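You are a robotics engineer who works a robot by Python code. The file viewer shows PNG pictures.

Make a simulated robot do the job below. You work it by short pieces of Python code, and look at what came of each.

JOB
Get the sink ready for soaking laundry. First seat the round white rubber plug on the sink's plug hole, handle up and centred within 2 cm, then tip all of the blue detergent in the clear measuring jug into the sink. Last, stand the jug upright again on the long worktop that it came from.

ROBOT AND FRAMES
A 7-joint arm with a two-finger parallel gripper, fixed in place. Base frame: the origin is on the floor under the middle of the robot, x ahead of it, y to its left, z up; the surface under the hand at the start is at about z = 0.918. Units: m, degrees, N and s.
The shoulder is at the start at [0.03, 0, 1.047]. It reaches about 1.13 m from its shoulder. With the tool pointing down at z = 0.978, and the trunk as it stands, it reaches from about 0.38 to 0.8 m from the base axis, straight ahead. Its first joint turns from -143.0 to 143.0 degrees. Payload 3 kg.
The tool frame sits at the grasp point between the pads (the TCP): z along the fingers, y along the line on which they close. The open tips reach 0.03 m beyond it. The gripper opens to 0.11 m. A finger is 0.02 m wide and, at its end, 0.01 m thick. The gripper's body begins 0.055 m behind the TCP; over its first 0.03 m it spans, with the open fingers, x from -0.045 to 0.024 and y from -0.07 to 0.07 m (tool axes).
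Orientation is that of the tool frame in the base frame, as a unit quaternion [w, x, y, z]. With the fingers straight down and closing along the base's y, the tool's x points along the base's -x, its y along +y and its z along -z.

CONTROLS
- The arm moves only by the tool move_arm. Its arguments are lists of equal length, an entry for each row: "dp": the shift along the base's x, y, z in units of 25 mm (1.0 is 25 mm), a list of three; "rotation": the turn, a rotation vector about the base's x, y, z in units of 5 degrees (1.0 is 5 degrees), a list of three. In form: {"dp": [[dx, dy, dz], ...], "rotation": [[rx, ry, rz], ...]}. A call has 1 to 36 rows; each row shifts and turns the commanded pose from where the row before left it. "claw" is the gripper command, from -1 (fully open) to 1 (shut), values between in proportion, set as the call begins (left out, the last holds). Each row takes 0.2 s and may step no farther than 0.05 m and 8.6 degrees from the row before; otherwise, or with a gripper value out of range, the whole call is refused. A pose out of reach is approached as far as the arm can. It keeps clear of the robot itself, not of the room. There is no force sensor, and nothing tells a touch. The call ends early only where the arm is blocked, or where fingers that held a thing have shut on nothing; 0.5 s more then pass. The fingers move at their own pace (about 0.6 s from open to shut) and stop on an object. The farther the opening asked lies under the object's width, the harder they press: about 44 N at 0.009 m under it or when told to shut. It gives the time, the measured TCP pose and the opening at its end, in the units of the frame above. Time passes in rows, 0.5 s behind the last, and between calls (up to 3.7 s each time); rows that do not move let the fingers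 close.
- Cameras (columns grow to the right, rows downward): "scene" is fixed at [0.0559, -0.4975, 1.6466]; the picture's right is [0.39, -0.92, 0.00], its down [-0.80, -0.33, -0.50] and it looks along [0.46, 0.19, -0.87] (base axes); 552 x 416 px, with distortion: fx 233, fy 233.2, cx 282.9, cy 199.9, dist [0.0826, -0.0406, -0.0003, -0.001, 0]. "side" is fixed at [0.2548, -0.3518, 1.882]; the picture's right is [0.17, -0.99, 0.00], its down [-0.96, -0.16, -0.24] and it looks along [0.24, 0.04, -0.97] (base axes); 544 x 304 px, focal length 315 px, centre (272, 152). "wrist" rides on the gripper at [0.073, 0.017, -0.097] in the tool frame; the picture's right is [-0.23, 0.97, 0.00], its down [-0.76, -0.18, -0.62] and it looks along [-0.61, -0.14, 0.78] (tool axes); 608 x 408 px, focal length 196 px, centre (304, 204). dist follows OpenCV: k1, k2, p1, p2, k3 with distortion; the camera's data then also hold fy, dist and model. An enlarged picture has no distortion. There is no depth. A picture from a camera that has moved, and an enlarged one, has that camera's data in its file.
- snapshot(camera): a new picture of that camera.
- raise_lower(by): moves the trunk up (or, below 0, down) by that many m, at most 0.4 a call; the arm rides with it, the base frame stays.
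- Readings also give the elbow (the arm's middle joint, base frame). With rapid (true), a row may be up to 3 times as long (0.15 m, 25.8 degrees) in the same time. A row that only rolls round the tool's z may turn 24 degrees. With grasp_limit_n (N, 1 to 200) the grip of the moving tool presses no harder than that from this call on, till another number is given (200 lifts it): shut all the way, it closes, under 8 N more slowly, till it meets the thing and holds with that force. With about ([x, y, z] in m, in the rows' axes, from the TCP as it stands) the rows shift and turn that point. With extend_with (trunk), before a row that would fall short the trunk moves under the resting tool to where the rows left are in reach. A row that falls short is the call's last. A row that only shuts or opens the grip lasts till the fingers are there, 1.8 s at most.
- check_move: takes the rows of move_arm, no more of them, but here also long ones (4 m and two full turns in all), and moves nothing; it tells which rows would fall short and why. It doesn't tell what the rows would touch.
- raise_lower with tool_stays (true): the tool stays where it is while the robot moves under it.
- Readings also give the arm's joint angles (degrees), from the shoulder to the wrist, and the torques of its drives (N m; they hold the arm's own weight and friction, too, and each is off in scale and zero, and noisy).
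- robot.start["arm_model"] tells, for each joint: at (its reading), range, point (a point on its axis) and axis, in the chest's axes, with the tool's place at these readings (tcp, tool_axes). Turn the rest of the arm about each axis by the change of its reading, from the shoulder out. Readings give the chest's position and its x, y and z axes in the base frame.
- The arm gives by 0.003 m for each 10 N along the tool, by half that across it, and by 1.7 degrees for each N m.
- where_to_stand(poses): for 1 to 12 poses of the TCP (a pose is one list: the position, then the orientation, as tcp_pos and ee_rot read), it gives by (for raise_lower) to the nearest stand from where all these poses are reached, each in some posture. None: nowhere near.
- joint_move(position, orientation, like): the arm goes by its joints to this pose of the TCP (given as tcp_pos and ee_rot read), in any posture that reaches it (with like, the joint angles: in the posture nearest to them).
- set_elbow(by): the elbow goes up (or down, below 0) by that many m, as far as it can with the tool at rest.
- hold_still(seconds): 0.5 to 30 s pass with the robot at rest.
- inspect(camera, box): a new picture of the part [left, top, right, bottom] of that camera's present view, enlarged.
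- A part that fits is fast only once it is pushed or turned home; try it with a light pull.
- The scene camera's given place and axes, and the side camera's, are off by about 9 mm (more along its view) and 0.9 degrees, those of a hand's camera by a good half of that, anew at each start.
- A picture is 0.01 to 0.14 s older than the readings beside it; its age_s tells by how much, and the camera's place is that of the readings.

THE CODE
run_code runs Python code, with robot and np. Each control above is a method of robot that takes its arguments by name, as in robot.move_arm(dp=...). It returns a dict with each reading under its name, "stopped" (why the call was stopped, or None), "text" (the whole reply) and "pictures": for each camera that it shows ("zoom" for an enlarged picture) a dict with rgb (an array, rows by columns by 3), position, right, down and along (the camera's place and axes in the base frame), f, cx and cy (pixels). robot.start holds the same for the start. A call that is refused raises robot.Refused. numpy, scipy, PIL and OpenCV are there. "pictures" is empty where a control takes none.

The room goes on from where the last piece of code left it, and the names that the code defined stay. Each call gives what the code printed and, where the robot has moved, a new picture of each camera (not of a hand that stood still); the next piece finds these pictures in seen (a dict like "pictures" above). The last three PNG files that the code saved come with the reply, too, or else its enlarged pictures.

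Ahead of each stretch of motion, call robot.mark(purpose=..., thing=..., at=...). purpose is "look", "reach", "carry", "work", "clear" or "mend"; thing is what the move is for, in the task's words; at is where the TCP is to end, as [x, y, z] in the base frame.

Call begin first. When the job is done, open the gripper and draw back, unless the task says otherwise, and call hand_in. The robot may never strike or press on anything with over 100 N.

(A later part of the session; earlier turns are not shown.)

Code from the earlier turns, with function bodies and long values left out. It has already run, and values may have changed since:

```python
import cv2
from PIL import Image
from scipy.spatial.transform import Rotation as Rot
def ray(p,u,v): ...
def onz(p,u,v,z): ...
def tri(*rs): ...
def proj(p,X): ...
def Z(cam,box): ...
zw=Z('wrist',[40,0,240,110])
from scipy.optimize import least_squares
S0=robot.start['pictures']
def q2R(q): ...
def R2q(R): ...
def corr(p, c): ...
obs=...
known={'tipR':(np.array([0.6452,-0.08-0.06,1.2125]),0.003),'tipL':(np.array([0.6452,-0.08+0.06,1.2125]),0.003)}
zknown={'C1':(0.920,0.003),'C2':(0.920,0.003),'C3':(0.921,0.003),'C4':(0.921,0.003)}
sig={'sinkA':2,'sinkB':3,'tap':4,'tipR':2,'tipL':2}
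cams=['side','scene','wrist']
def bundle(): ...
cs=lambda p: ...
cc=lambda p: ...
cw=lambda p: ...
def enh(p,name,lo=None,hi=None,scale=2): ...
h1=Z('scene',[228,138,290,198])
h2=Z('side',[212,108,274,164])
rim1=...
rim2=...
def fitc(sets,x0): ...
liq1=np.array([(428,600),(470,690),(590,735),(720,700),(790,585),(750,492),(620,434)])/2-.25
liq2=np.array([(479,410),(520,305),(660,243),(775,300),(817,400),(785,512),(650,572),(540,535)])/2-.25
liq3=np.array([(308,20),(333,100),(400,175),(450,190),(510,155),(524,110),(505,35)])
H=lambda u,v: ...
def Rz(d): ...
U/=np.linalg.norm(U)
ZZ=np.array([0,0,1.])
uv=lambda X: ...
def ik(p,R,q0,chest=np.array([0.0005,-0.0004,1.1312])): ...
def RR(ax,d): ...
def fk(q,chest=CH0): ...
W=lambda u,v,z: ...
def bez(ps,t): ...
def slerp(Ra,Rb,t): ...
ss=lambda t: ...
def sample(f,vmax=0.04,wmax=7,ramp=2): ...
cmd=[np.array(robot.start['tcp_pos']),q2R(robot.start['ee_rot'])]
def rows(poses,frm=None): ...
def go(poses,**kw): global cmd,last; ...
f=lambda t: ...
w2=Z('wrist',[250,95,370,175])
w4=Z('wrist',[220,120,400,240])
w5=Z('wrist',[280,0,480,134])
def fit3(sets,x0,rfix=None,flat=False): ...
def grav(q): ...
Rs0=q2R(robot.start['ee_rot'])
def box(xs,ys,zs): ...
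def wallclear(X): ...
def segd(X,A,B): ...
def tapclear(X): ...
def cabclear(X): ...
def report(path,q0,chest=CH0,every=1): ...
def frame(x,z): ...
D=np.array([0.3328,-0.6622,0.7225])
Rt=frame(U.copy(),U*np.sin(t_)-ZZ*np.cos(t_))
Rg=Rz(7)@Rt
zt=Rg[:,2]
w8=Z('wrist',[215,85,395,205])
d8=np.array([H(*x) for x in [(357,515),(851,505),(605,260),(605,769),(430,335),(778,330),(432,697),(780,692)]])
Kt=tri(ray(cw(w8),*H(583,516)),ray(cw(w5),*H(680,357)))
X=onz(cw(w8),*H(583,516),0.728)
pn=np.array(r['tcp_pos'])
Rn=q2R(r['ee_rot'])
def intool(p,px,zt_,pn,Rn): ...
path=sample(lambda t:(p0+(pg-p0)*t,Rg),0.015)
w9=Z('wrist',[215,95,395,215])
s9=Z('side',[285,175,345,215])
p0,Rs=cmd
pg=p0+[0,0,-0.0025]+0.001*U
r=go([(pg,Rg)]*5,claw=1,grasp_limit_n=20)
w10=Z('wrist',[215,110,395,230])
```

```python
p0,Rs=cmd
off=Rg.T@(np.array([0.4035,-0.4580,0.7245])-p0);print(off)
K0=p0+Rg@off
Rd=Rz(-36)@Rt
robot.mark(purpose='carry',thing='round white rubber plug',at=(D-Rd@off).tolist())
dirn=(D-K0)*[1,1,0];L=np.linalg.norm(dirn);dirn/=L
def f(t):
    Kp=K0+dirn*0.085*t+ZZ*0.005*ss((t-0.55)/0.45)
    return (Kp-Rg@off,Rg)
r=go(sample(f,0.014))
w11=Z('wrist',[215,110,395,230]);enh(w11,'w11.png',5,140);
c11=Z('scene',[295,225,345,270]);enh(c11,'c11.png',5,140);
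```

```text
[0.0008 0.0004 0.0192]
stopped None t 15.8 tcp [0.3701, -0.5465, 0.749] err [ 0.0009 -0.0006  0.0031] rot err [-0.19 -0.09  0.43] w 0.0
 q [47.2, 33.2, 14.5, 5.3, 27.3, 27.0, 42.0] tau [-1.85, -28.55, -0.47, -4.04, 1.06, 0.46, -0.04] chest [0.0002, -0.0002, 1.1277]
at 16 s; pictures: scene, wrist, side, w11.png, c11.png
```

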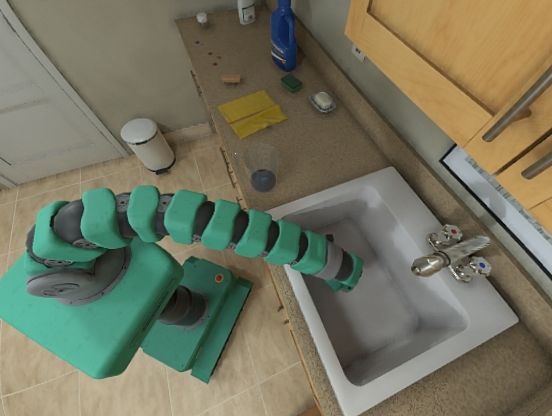

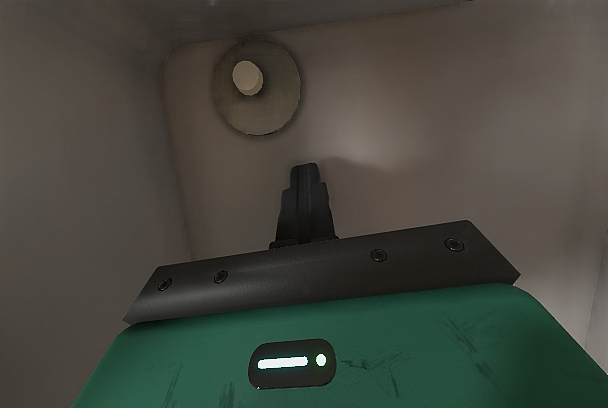

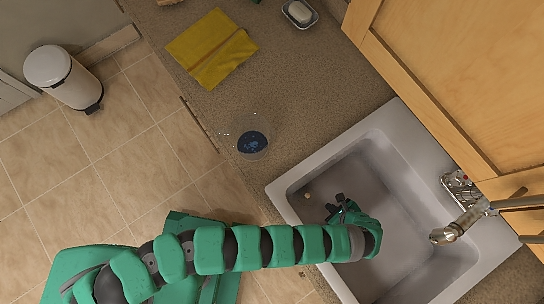

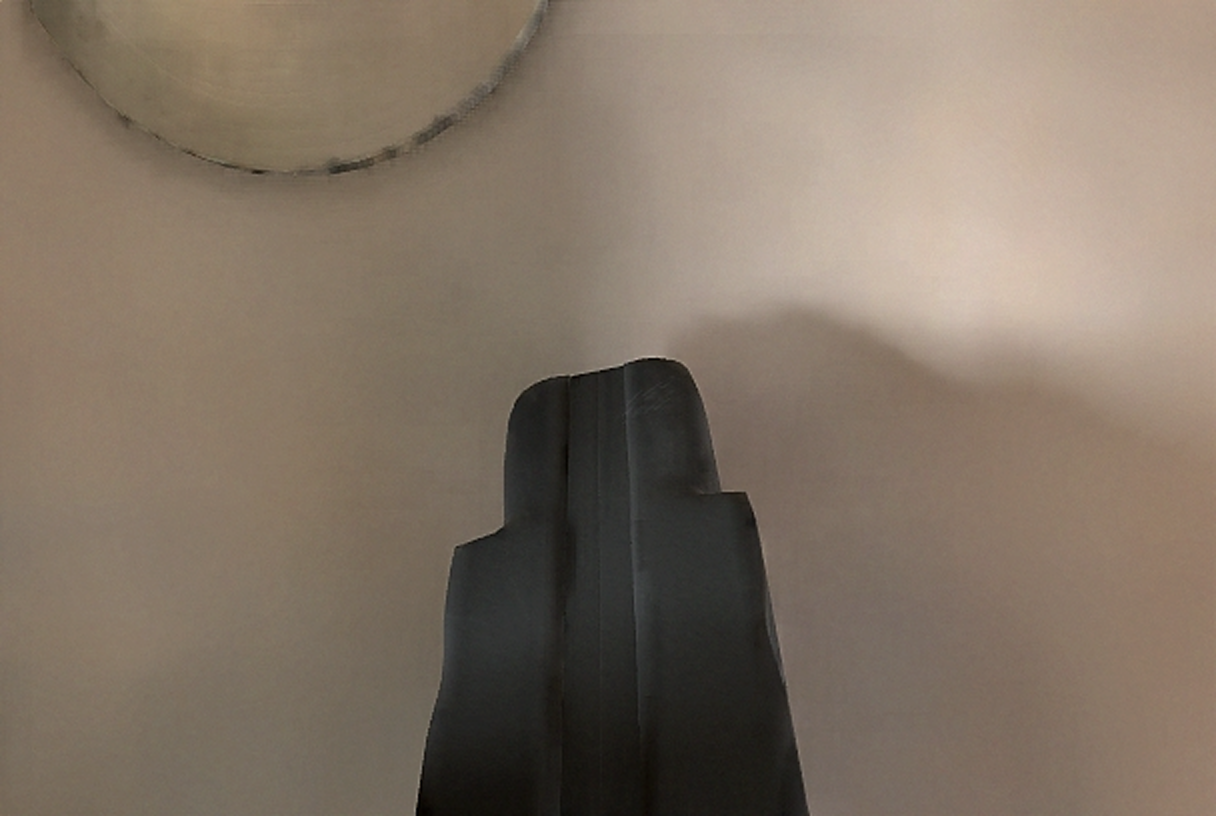

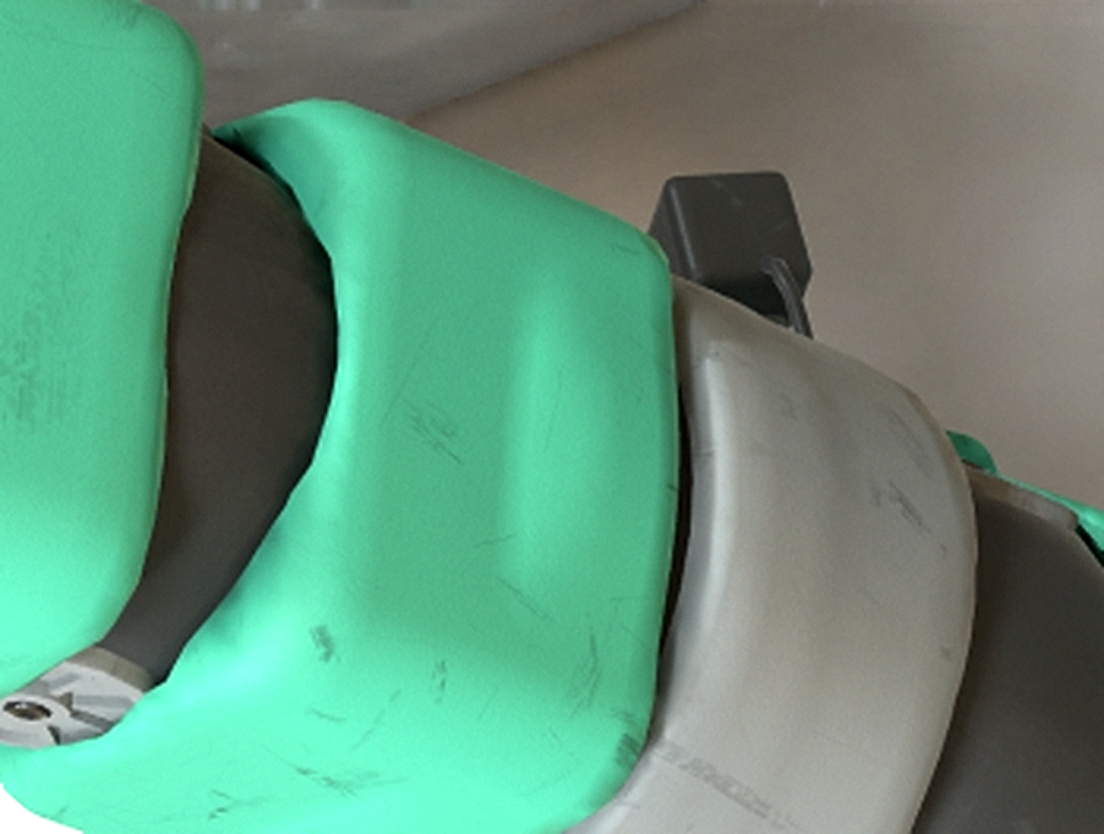

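```python
print(r['text'])
w12=Z('wrist',[175,30,340,140]);enh(w12,'w12.png',5,110)
s12=Z('side',[285,175,345,215]);enh(s12,'s12.png',5,140)
print(w12['position'],cmd[0]+cmd[1]@[0.073,0.017,-0.097])
```

```text
t: 15.8
tcp_pos: [0.3701, -0.5465, 0.749]
ee_rot: [-0.108, 0.87, 0.425, 0.225]
width: 0.0
joint angles: [47.2, 33.2, 14.5, 5.3, 27.3, 27.0, 42.0]
joint torques: [-1.85, -28.55, -0.47, -4.04, 1.06, 0.46, -0.04]
elbow: [0.2445, -0.4568, 1.1148]
joints allow a turn about the tool's z of: [130.0, -230.0]
trunk travel left (down, up): [-0.425, 0.065]
chest position: [0.0002, -0.0002, 1.1277]
chest axes: [[1.0, 0.0, -0.0005], [0.0, 1.0, 0.0002], [0.0005, -0.0002, 1.0]]
[ 0.3927 -0.5423  0.8683] [ 0.393  -0.5433  0.8662]
at 16 s; pictures: w12.png, s12.png
```

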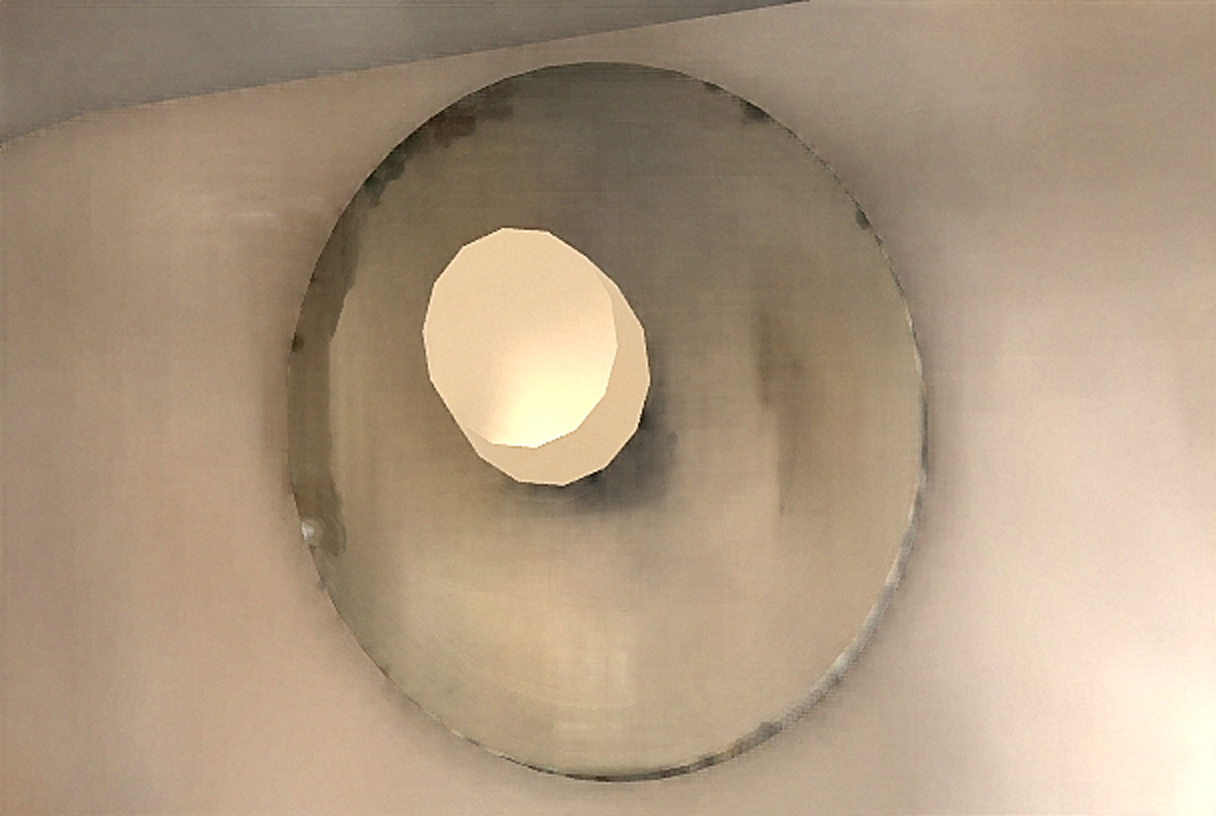

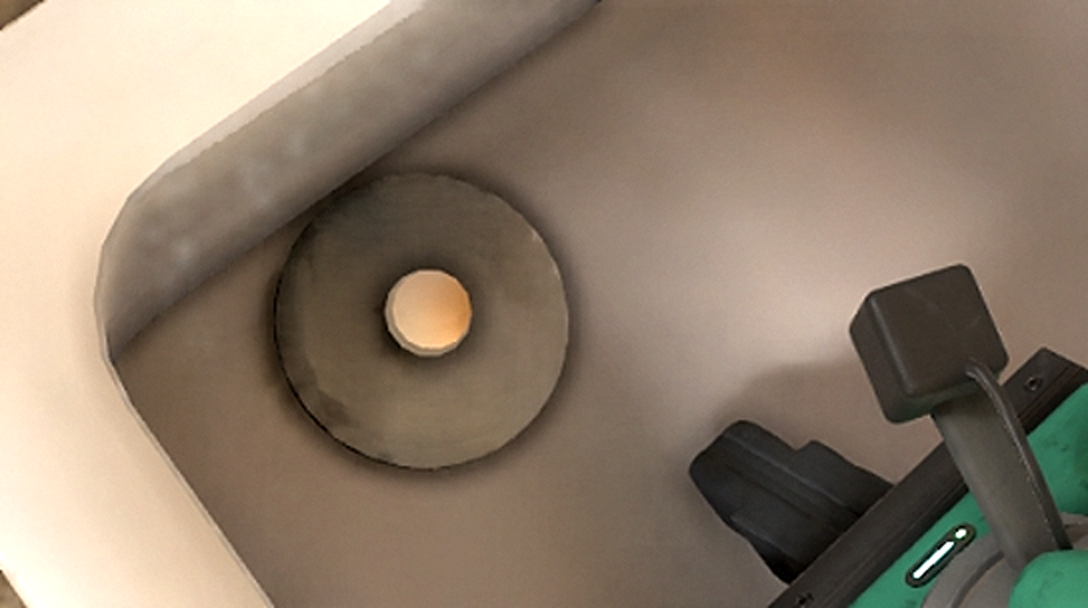

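```python
A_=s9['rgb'][75:245,125:300];B_=s12['rgb'][75:245,125:300]
im=np.hstack([A_,B_,np.clip(np.abs(A_.astype(int)-B_)*3,0,255).astype(np.uint8)])
Image.fromarray(cv2.resize(np.clip(im*2.0,0,255).astype(np.uint8),None,fx=3,fy=3,interpolation=cv2.INTER_CUBIC)).save('d.png')
def polyang(p,pts,z):
    X=np.array([onz(cw(p),*H(*x),z) for x in pts]);so=least_squares(lambda x:np.hypot(*(X[:,:2]-x[:2]).T)-x[2],list(X.mean(0)[:2])+[.01])
    a_=np.degrees(np.arctan2(*(X[:,:2]-so.x[:2]).T[::-1]));return so.x,np.degrees(np.angle(np.mean(np.exp(1j*np.radians(a_)*14))))/14
k12=[(503,228),(549,232),(588,259),(612,300),(617,347),(605,392),(576,429),(535,447),(492,443),(454,419),(429,380),(423,331),(434,283),(462,247)]
print('before shift',polyang(w2,[(484,497),(492,457),(516,426),(585,405),(625,413),(663,440),(684,478),(685,515)],0.721),polyang(w2,[(586,440),(626,448),(660,473),(678,507),(679,548),(663,585),(632,612),(592,621),(551,616),(517,593),(497,558),(494,518),(510,480),(542,452)],0.728))
print('after shift',polyang(w5,[(713,197),(765,213),(800,258),(808,320),(793,388),(756,446),(707,485),(653,500),(603,489),(571,453),(559,397),(569,331),(602,268),(654,220)],0.728))
print('now',polyang(w12,k12,0.728))
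```

```text
before shift (array([ 0.4095, -0.5414,  0.0104]), np.float64(-1.0908846618495018)) (array([ 0.4099, -0.5413,  0.0094]), np.float64(-3.4542625612018383))
after shift (array([ 0.4053, -0.4604,  0.0093]), np.float64(-4.968836187750448))
now (array([ 0.399 , -0.4618,  0.0093]), np.float64(-4.60045581587355))
at 16 s; pictures: d.png
```

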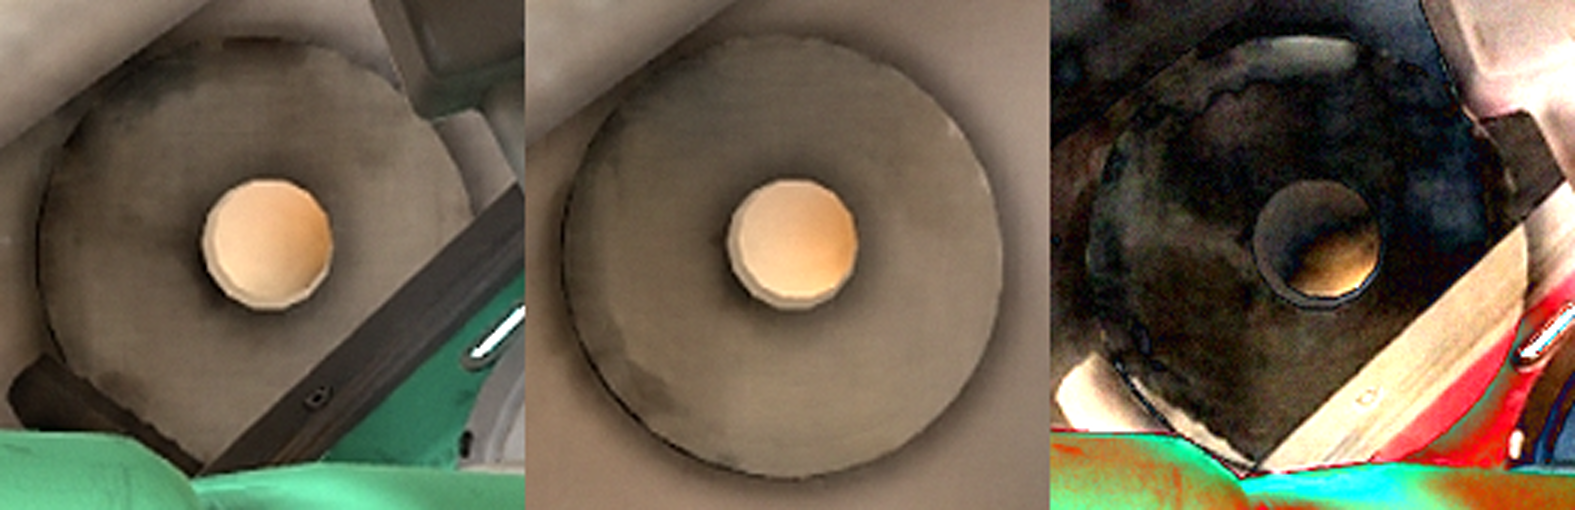

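```python
p0,Rs=cmd
robot.mark(purpose='mend',thing='round white rubber plug',at=pg.tolist())
path=sample(lambda t:(bez([p0,p0+[0,0,0.02]-dirn*0.02,pg-0.045*zt,pg],t),Rg),0.017)
print(len(path))
r=go(path,claw=-0.35,grasp_limit_n=200)
w13=Z('wrist',[215,110,395,230]);enh(w13,'w13.png',5,140);
```

```text
8
stopped None t 17.8 tcp [0.3945, -0.4648, 0.7409] err [-0.0025  0.0008 -0.    ] rot err [ 0.12 -0.03  0.12] w 0.0742
 q [43.2, 29.5, 15.1, 12.4, 26.0, 20.6, 38.6] tau [-2.52, -26.94, -1.52, -2.72, 0.72, 0.36, 0.04] chest [0.0002, -0.0002, 1.1278]
at 18 s; pictures: scene, wrist, side, w13.png
```

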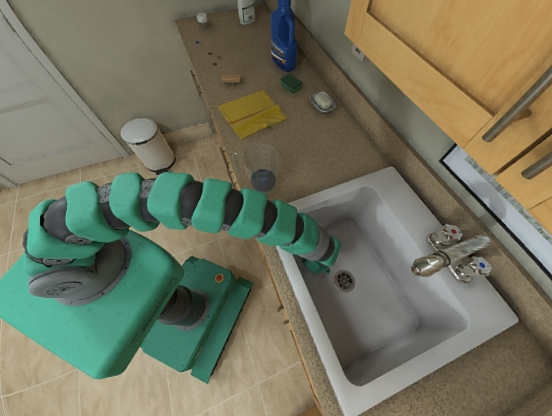

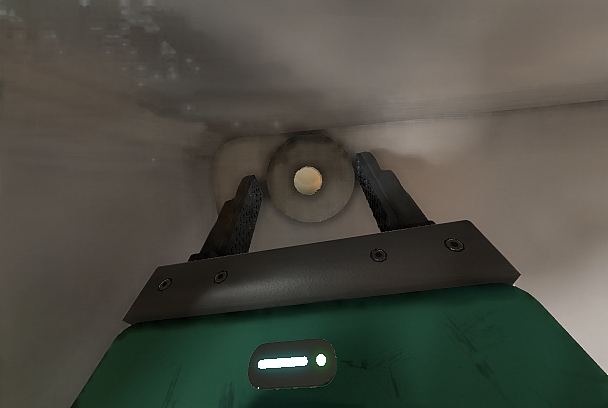

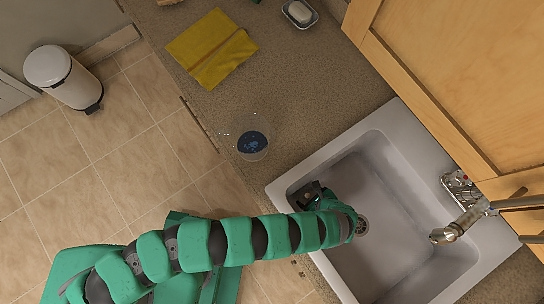

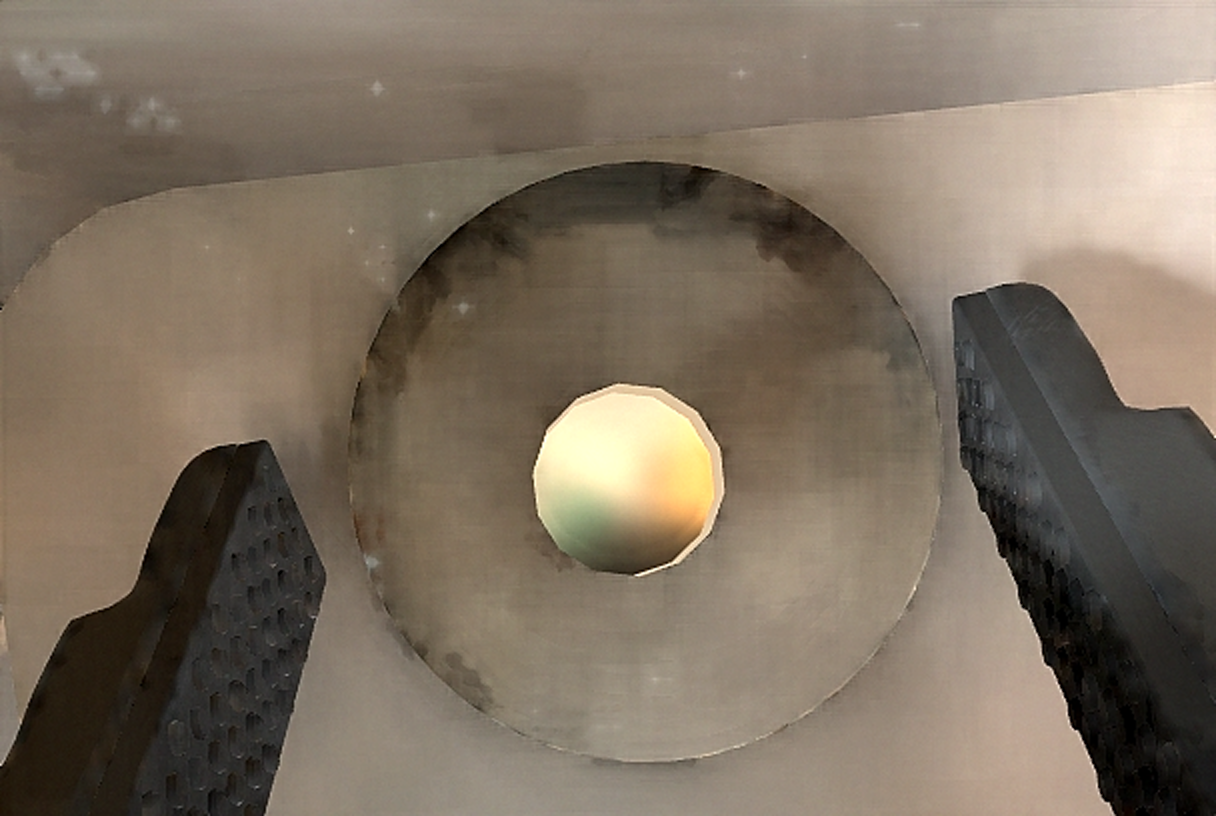

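```python
r=go([(pg,Rg)],claw=1)
w14=Z('wrist',[215,110,395,230]);enh(w14,'w14.png',5,140);
```

```text
stopped None t 18.5 tcp [0.3961, -0.4651, 0.742] err [-0.0009  0.0005  0.0011] rot err [ 0.12 -0.03  0.12] w 0.0188
 q [43.2, 29.5, 15.1, 12.3, 25.9, 20.7, 38.7] tau [-2.91, -26.53, -1.54, -2.91, 0.84, 0.53, -0.05] chest [0.0002, -0.0001, 1.1278]
at 19 s; pictures: scene, wrist, side, w14.png
```

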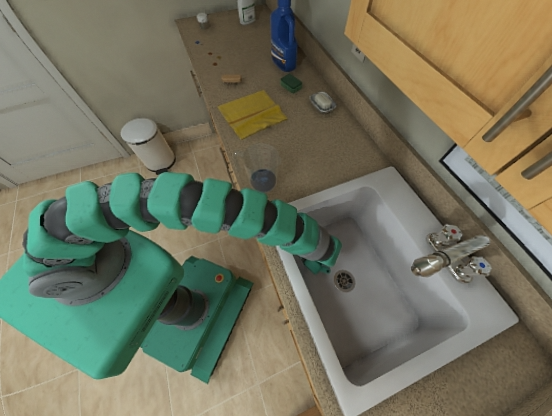

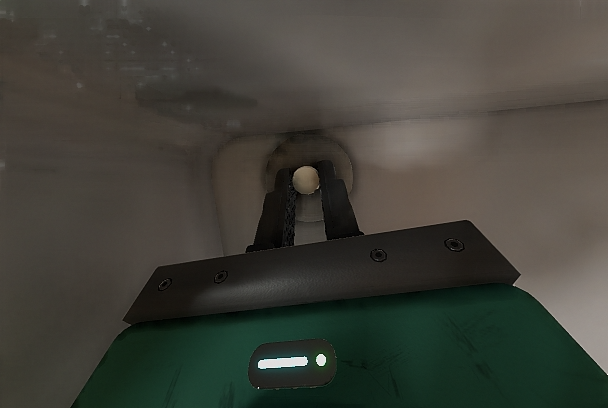

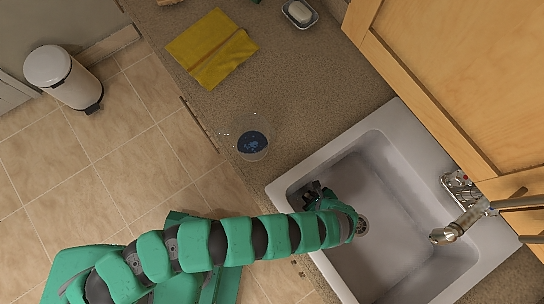

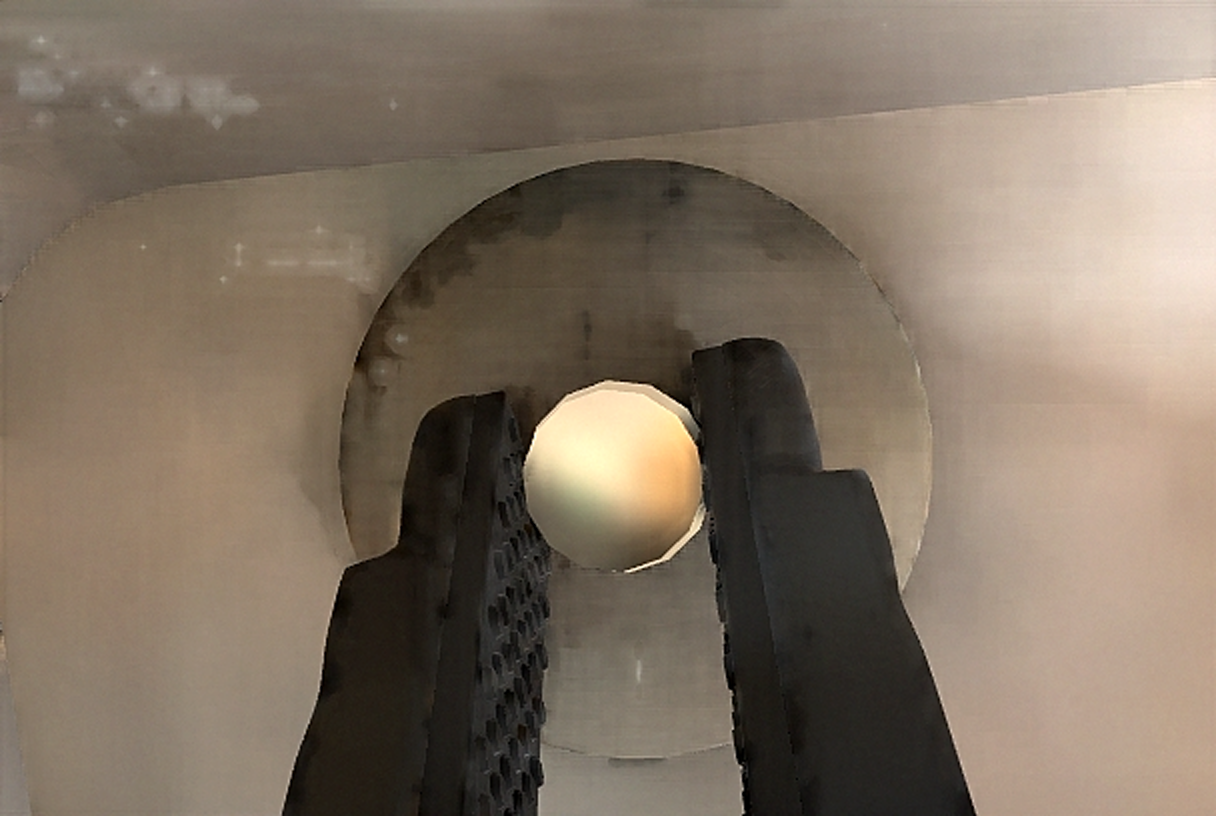

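```python
obs['knob2']=[('wrist',w5,*H(680,357)),('wrist',w8,*H(583,516)),('wrist',w9,*H(611,578)),('wrist',w12,*H(521,341)),('side',s12,*H(431,309))];sig['knob2']=1.5
fing=[(w8,H(248,613),(-0.039,1)),(w8,H(310,748),(-0.039,-1)),(w8,H(972,464),(0.039,1)),(w8,H(978,625),(0.039,-1)),(w4,H(327,354),(-0.026,1)),(w4,H(380,492),(-0.026,-1)),(w4,H(815,254),(0.026,1))]
Mt=Rs0.T@np.stack([S0['wrist'][k] for k in('right','down','along')],1)
def toolcam(p): return {**p,'position':np.array([0.0732,0.017,-0.0968]),'right':Mt[:,0],'down':Mt[:,1],'along':Mt[:,2]}
def bundle2():
    names=list(obs)
    keys=sorted({tuple(p['position']) for n in names for c,p,_,_ in obs[n] if c=='wrist'})
    n0=18+3*len(names)
    x0=np.concatenate([np.zeros(18)]+[tri(*[ray(p,u,v) for _,p,u,v in obs[n]])[0] for n in names]+[np.zeros(6*len(keys)+3)])
    def res(x):
        r=[];C={c:x[6*i:6*i+6] for i,c in enumerate(cams)}
        for c in cams:
            k=0.6 if c=='wrist' else 1
            r+=list(C[c][:3]/(k*np.array([0.005,0.005,0.008])))+list(C[c][3:]/(k*np.radians(0.55)))
        E={k:x[n0+6*i:n0+6*i+6] for i,k in enumerate(keys)}
        for e in E.values(): r+=list(e[:3]/0.001)+list(e[3:]/np.radians(0.12))
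        for i,n in enumerate(names):
            X=x[18+3*i:21+3*i]
            for c,p,u,v in obs[n]:
                cc_=C[c]+(E[tuple(p['position'])] if c=='wrist' else 0)
                r+=list((proj(corr(p,cc_),X)[0]-[u,v])/sig.get(n,1.0))
            if n in known: r+=list((X-known[n][0])/known[n][1])
            if n in zknown: r.append((X[2]-zknown[n][0])/zknown[n][1])
        g=x[-3:];r+=list(g/0.001)
        for p,px,(y,sx) in fing:
            r+=list((proj(corr(toolcam(p),C['wrist']),np.array([sx*(0.0095+g[0]),y+np.sign(y)*(0.0007+g[1]),0.03+g[2]]))[0]-px)/1.5)
        return np.array(r)
    so=least_squares(res,x0,x_scale=0.01);x=so.x
    C={c:x[6*i:6*i+6] for i,c in enumerate(cams)};P={n:x[18+3*i:21+3*i] for i,n in enumerate(names)}
    print('cost',so.cost,x[-3:])
    for c in cams: print(c,C[c][:3],np.degrees(C[c][3:]))
    return C,P
C,P=bundle2()
for n in ('knob','knob2','drain','dv1','bub','C4','tapbtn'): print(n,P[n])
off=Rg.T@(P['knob2']-[0,0,0.0035]-pg);off[1]=0;print(off)
K0=pg+Rg@off
D=np.array([*P['drain'][:2],K0[2]-0.002])
def f(t):
    R_=Rz(7-43*ss((t-0.2)/0.72))@Rt
    return (bez([K0,K0+W(-0.02,0.005,0.035),D+W(0.03,-0.012,0.04),D+[0,0,0.014]],t)-R_@off,R_)
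path=sample(f,0.028,7)
report(path+[(D-Rd@off,Rd)],r['joint angles'],np.array(r['chest position']))
print(robot.check_move(**rows(path+[(D-Rd@off-[0,0,0.004],Rd)]))['text'])
```

```text
cost 13.539201799133746 [ 0.0001 -0.      0.0004]
side [-0.0005  0.     -0.0015] [ 0.1449 -0.0602 -0.1097]
scene [ 0.0054 -0.0076 -0.0012] [-0.0705  0.5542 -0.0461]
wrist [-0.002   0.0001 -0.0016] [-0.3518  0.1807 -0.1975]
knob [ 0.4081 -0.5387  0.7224]
knob2 [ 0.4031 -0.4571  0.7254]
drain [ 0.3305 -0.6587  0.6981]
dv1 [ 0.3117 -0.621   0.6987]
bub [ 0.5102 -0.2525  0.9335]
C4 [ 0.6614 -0.0717  0.9195]
tapbtn [ 0.2949 -0.7254  1.1274]
[-0.0001  0.      0.0217]
0 [-0.05   0.612  0.748] {'body': 23, 'cam': 23, 'rear': 26} arm rim 42 tap 137 cab 280 [43. 30. 15. 12. 26. 21. 39.] 0.0
1 [-0.064  0.618  0.756] {'body': 30, 'cam': 37, 'rear': 33} arm rim 49 tap 123 cab 278 [44. 30. 15. 11. 25. 22. 40.] 0.0
2 [-0.088  0.629  0.764] {'body': 40, 'cam': 62, 'rear': 41} arm rim 58 tap 103 cab 280 [46. 30. 15. 10. 25. 23. 42.] 0.0
3 [-0.112  0.64   0.768] {'body': 48, 'cam': 87, 'rear': 44} arm rim 60 tap 90 cab 284 [48. 31. 15.  9. 27. 23. 45.] 0.0
4 [-0.133  0.649  0.77 ] {'body': 49, 'cam': 111, 'rear': 45} arm rim 57 tap 85 cab 288 [50. 31. 15.  9. 29. 23. 50.] 0.0
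5 [-0.152  0.657  0.77 ] {'body': 48, 'cam': 132, 'rear': 45} arm rim 52 tap 85 cab 293 [51. 31. 15.  9. 31. 23. 54.] 0.0
6 [-0.171  0.666  0.77 ] {'body': 49, 'cam': 148, 'rear': 40} arm rim 48 tap 86 cab 298 [52. 31. 15.  8. 32. 22. 58.] 0.0
7 [-0.19   0.674  0.768] {'body': 52, 'cam': 138, 'rear': 36} arm rim 43 tap 89 cab 304 [53. 31. 15.  8. 34. 21. 62.] 0.0
8 [-0.213  0.685  0.763] {'body': 57, 'cam': 127, 'rear': 36} arm rim 39 tap 92 cab 314 [54. 32. 15.  7. 36. 21. 67.] 0.0
9 [-0.228  0.692  0.758] {'body': 63, 'cam': 120, 'rear': 40} arm rim 39 tap 94 cab 325 [55. 33. 14.  5. 37. 22. 70.] 0.0
10 [-0.236  0.695  0.753] {'body': 66, 'cam': 117, 'rear': 43} arm rim 38 tap 96 cab 333 [56. 34. 14.  4. 38. 23. 72.] 0.0
11 [-0.236  0.695  0.739] {'body': 63, 'cam': 117, 'rear': 42} arm rim 31 tap 106 cab 346 [56. 35. 14.  3. 39. 23. 72.] 0.0
every row is in reach
at 19 s; pictures: scene, wrist, side
```

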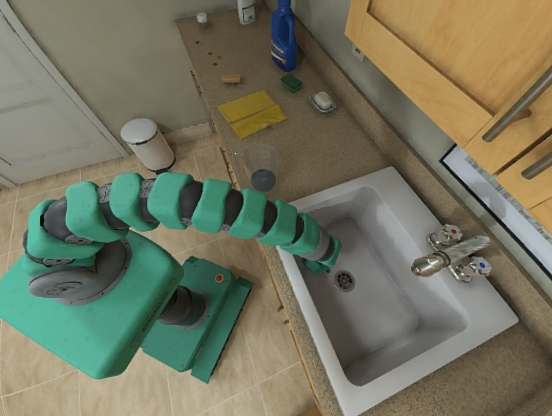

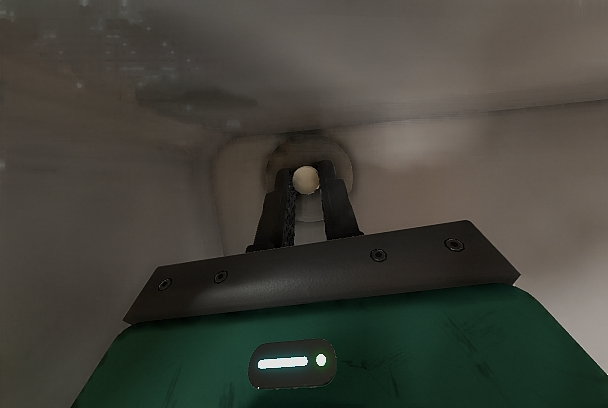

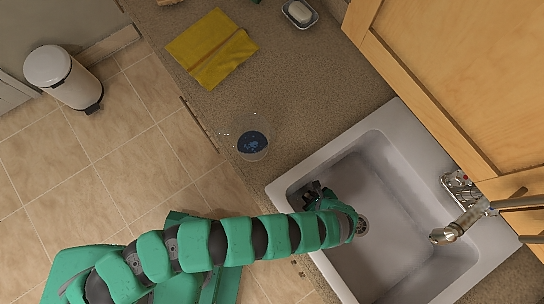

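```python
robot.mark(purpose='carry',thing='round white rubber plug',at=(D-Rd@off).tolist())
r=go(path)
w15=Z('wrist',[215,110,395,230]);enh(w15,'w15.png',5,170);
print(w15['position'],cmd[0]+cmd[1]@[0.073,0.017,-0.097])
report([(D-Rd@off,Rd)],r['joint angles'],np.array(r['chest position']));
```

```text
stopped None t 21.2 tcp [0.3189, -0.6596, 0.7546] err [-0.0013  0.0006  0.0017] rot err [ 0.18 -0.03  0.34] w 0.0188
 q [57.1, 33.8, 13.5, 4.6, 37.4, 22.6, 70.9] tau [-2.29, -30.92, 0.18, -4.67, 1.28, -0.03, -0.04] chest [0.0005, -0.0003, 1.1306]
[ 0.3372 -0.6745  0.8767] [ 0.3394 -0.6745  0.8732]
0 [-0.236  0.695  0.739] {'body': 63, 'cam': 117, 'rear': 42} arm rim 32 tap 106 cab 345 [57. 35. 13.  3. 39. 23. 72.] 0.0
at 21 s; pictures: scene, wrist, side, w15.png
```

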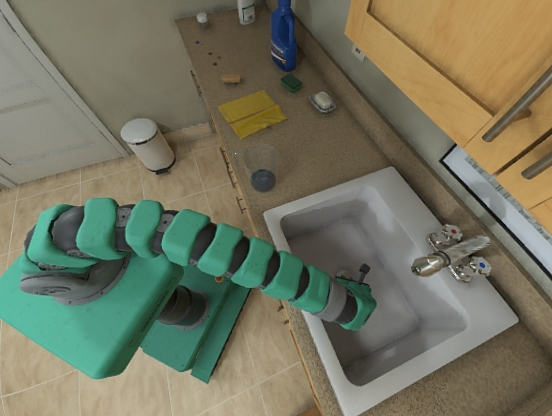

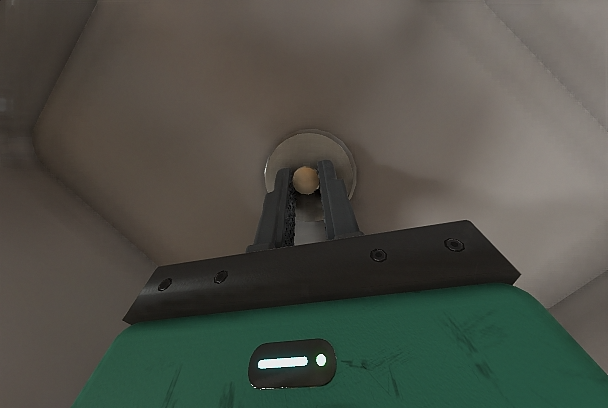

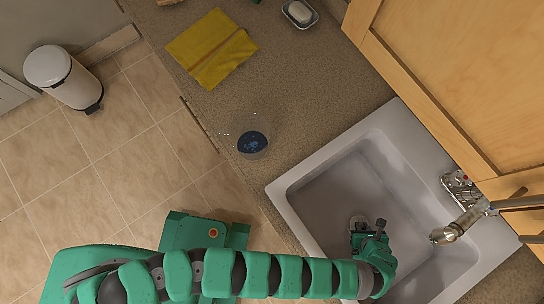

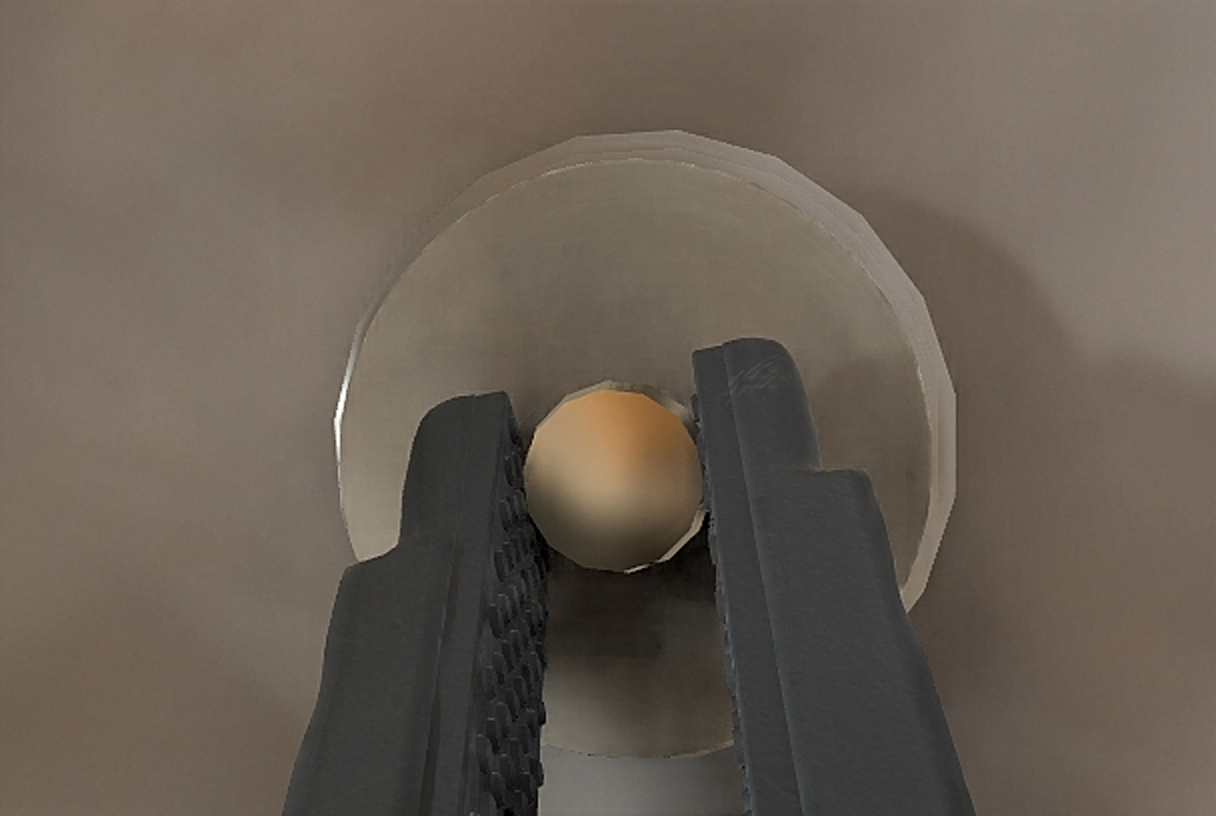

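```python
ring=np.array([H(*x) for x in [(580,136),(680,130),(778,158),(862,215),(923,297),(956,395),(955,497),(333,420)]])
disc=np.array([H(*x) for x in [(340,455),(932,450),(636,159),(636,757),(428,247),(845,248)]])
fr=fit3([(cw(w15),ring)],[0.33,-0.659,0.7,0.042],0.0422,True);fd=fit3([(cw(w15),disc)],[0.33,-0.659,0.715,0.036],0.0357,True);print(fr,fd)
dxy=(fr[0]-fd[0])[:3];print(dxy)
p0,Rs=cmd;pd=p0+[dxy[0],dxy[1],-0.0175]
r=go(sample(lambda t:(p0+(pd-p0)*t,Rs),0.009))
w16=Z('wrist',[215,110,395,230]);enh(w16,'w16.png',5,170);
print(w16['position'],cmd[0]+cmd[1]@[0.073,0.017,-0.097])
```

```text
(array([ 0.3296, -0.6573,  0.6998,  0.0422,  0.    , -0.    ]), np.float64(0.21497984087110236)) (array([ 0.3291, -0.6578,  0.7186,  0.0357, -0.    , -0.    ]), np.float64(0.3545588991073871))
[ 0.0005  0.0005 -0.0188]
stopped None t 22.2 tcp [0.3194, -0.6589, 0.7404] err [-0.0013  0.0008  0.005 ] rot err [ 0.18 -0.03  0.34] w 0.0188
 q [61.6, 34.0, 10.4, 4.8, 37.2, 21.8, 71.5] tau [-1.74, -13.63, -1.71, 9.16, 0.54, -4.46, -0.03] chest [0.0003, 0.0007, 1.1303]
[ 0.3388 -0.6739  0.8616] [ 0.3398 -0.674   0.8557]
at 22 s; pictures: scene, wrist, side, w16.png
```

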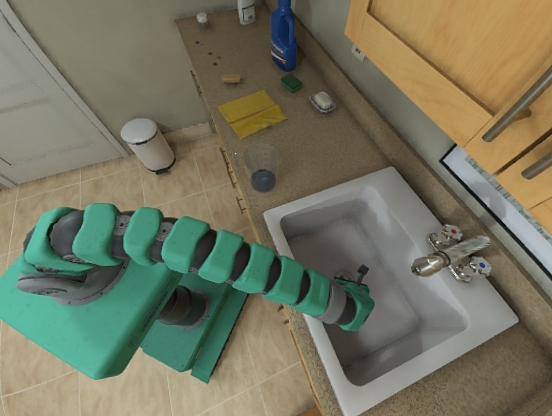

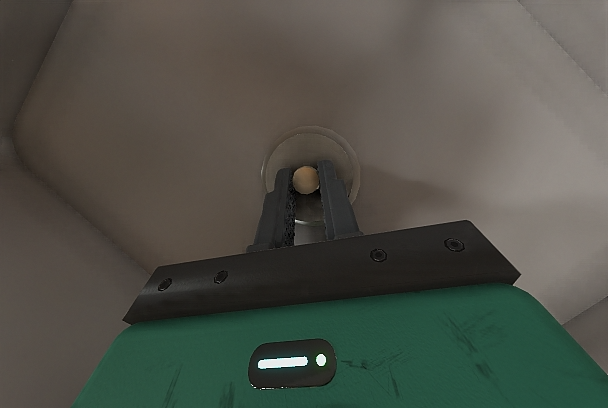

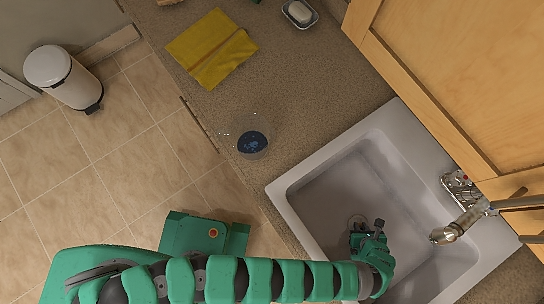

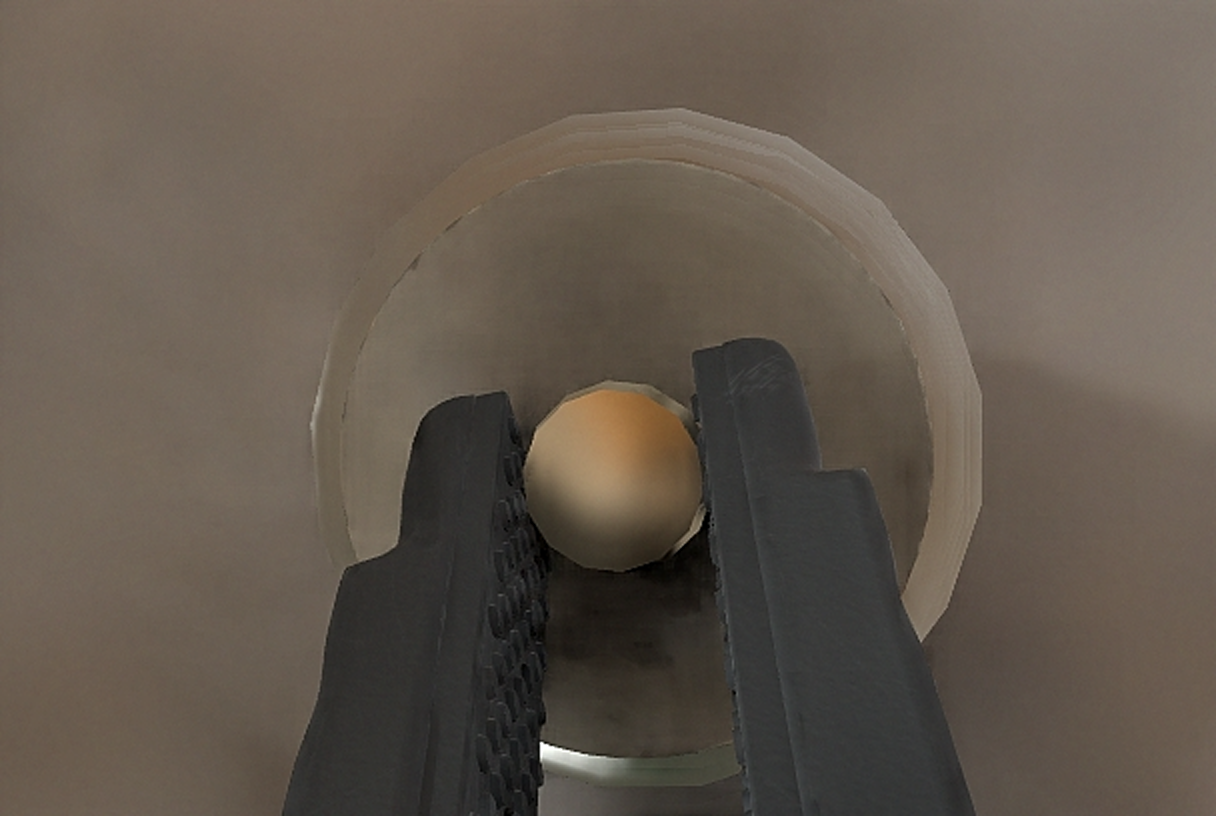

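```python
fj=fitc([(cc(h1),rim1),(cs(h2),rim2)],[0.5,-0.25,1.06,0.06]);print(fj)
print(fitc([(cc(h1),liq1),(cs(h2),liq2),(cw(zw),liq3)],[0.5,-0.25,0.93,0.05]))
LIP=tri(ray(cc(h1),*H(866,322)),ray(cs(h2),*H(900,287)))[0];print(LIP)
J=np.array([*fj[0][:2],0.918])
hm=np.mean([onz(cs(h2),*H(u,v),1.051) for u,v in [(290,210),(285,293)]],0);print(hm,np.degrees(np.arctan2(*(J-hm)[1::-1])),np.degrees(np.arctan2(*(LIP-J)[1::-1])))
az=-86.0
sd=Rz(az)@np.array([1.,0,0]);nd=np.cross(ZZ,sd)
def onplane(p,px,offn):
    o,d=ray(p,*px);X=o+d*((J+nd*offn-o)@nd)/(d@nd);return np.array([-(X-J)@sd,X[2]])
print('near lower edge',[onplane(cc(h1),H(*x),-0.0105) for x in [(322,268),(280,257),(235,249),(208,254),(197,275),(205,320),(262,474)]])
print('far upper edge',[onplane(cc(h1),H(*x),0.0105) for x in [(340,192),(300,181),(262,173),(230,180)]])
print('outer',[onplane(cc(h1),H(*x),-0.008) for x in [(186,245),(190,285),(250,462)]])
h3=Z('side',[212,108,274,164]);enh(h3,'h3.png')
def Rtool(az,tilt,flip=False):
    s_=Rz(az)@np.array([1.,0,0]);t=np.radians(tilt)
    z=s_*np.sin(t)-ZZ*np.cos(t);x=s_*np.cos(t)+ZZ*np.sin(t)
    return frame(-x if flip else x,z)
print(np.degrees(Rot.from_matrix(Rtool(8.6,29)@cmd[1].T).magnitude()))
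G=J-sd*0.098;G[2]=1.044
p0,Rs=cmd
preJ=G-sd*0.06+[0,0,0.01]
def f(t): return (bez([p0,p0+W(-0.02,-0.01,0.20),W(-0.12,0.58,1.25),W(0.15,0.33,1.25),preJ-sd*0.05+[0,0,0.05],preJ],t),Rtool(8.6+(az-8.6)*ss((t-0.15)/0.7),29+(85-29)*ss((t-0.35)/0.6)))
path=sample(f,0.045,8);print(len(path))
q=report(path+[(G,Rtool(az,85))],r['joint angles'],every=2)
print(robot.check_move(**rows(path+[(G,Rtool(az,85))]))['text'])
```

```text
(array([ 0.5019, -0.246 ,  1.0613,  0.0589]), np.float64(0.0009279622979316143))
(array([ 0.5014, -0.246 ,  0.9321,  0.0491]), np.float64(0.001981270193969341))
[ 0.5079 -0.3174  1.0666]
[ 0.4954 -0.1609  1.051 ] -85.61847803116477 -85.18171688433759
near lower edge [array([0.0611, 1.0477]), array([0.072 , 1.0476]), array([0.084 , 1.0459]), array([0.092 , 1.0411]), array([0.0967, 1.0316]), array([0.0979, 1.014 ]), array([0.0929, 0.9526])]
far upper edge [array([0.0651, 1.0507]), array([0.0755, 1.0508]), array([0.0856, 1.05  ]), array([0.0951, 1.044 ])]
outer [array([0.0994, 1.0389]), array([0.1013, 1.0233]), array([0.0975, 0.9527])]
0.005196777394708137
25
0 [-0.236  0.694  0.75 ] {'body': 65, 'cam': 118, 'rear': 42} arm rim 37 tap 98 cab 331 [62. 34. 10.  5. 37. 22. 72.] 0.0
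2 [-0.233  0.684  0.823] {'body': 58, 'cam': 128, 'rear': 35} arm rim 64 tap 69 cab 272 [62. 29. 11.  9. 32. 20. 70.] 0.0
4 [-0.214  0.663  0.907] {'body': 48, 'cam': 172, 'rear': 33} arm rim 77 tap 52 cab 222 [62. 24. 11. 14. 26. 19. 72.] 0.0
6 [-0.181  0.633  0.983] {'body': 67, 'cam': 203, 'rear': 65} arm rim 116 tap 67 cab 204 [63. 18. 11. 19. 22. 16. 78.] 0.0
8 [-0.136  0.595  1.049] {'body': 130, 'cam': 236, 'rear': 130} arm rim 169 tap 125 cab 208 [63. 13. 11. 24. 19. 12. 90.] 0.0
10 [-0.08   0.553  1.103] {'body': 184, 'cam': 273, 'rear': 183} arm rim 220 tap 206 cab 199 [ 62.   8.  10.  29.  17.   8. 108.] 0.0
12 [-0.017  0.508  1.142] {'body': 217, 'cam': 306, 'rear': 212} arm rim 254 tap 300 cab 226 [ 57.   3.   8.  34.  23.   2. 124.] 0.0
14 [0.044 0.47  1.162] {'body': 228, 'cam': 326, 'rear': 215} arm rim 269 tap 388 cab 269 [ 42.  -0.  -0.  37.  13.  -2. 169.] 5.0
16 [0.102 0.438 1.168] {'body': 224, 'cam': 331, 'rear': 202} arm rim 274 tap 470 cab 320 [ 16.  -0.  -2.  37.  85.  -9. 130.] 21.8
18 [0.159 0.411 1.162] {'body': 206, 'cam': 320, 'rear': 174} arm rim 237 tap 548 cab 371 [ -8.   3.  -1.  37.  95. -19. 152.] 12.1
20 [0.218 0.392 1.141] {'body': 172, 'cam': 291, 'rear': 131} arm rim 187 tap 622 cab 419 [-21.   9.  -1.  34. 108. -24. 162.] 0.0
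22 [0.281 0.389 1.091] {'body': 108, 'cam': 225, 'rear': 57} arm rim 107 tap 683 cab 479 [-26.  16.  -1.  29. 115. -29. 165.] 0.0
24 [0.287 0.408 1.054] {'body': 68, 'cam': 186, 'rear': 16} arm rim 65 tap 678 cab 493 [-24.  19.  -1.  28. 113. -30. 167.] 0.0
25 [0.248 0.453 1.044] {'body': 58, 'cam': 176, 'rear': 6} arm rim 55 tap 620 cab 454 [-17.  19.  -1.  28. 106. -29. 170.] 0.0
would fall short: row 15, 16, 17, 18, 19, 20, 21, 22, 23, 24, 25, 26 (row 15: joint 4 at its end (1 is at the shoulder); short by 0.021 m and 5.0 degrees; another posture of the arm reaches the last pose; with extend_with the robot looks for a place from which the rows are in reach)
at 22 s; pictures: scene, wrist, side, h3.png
```

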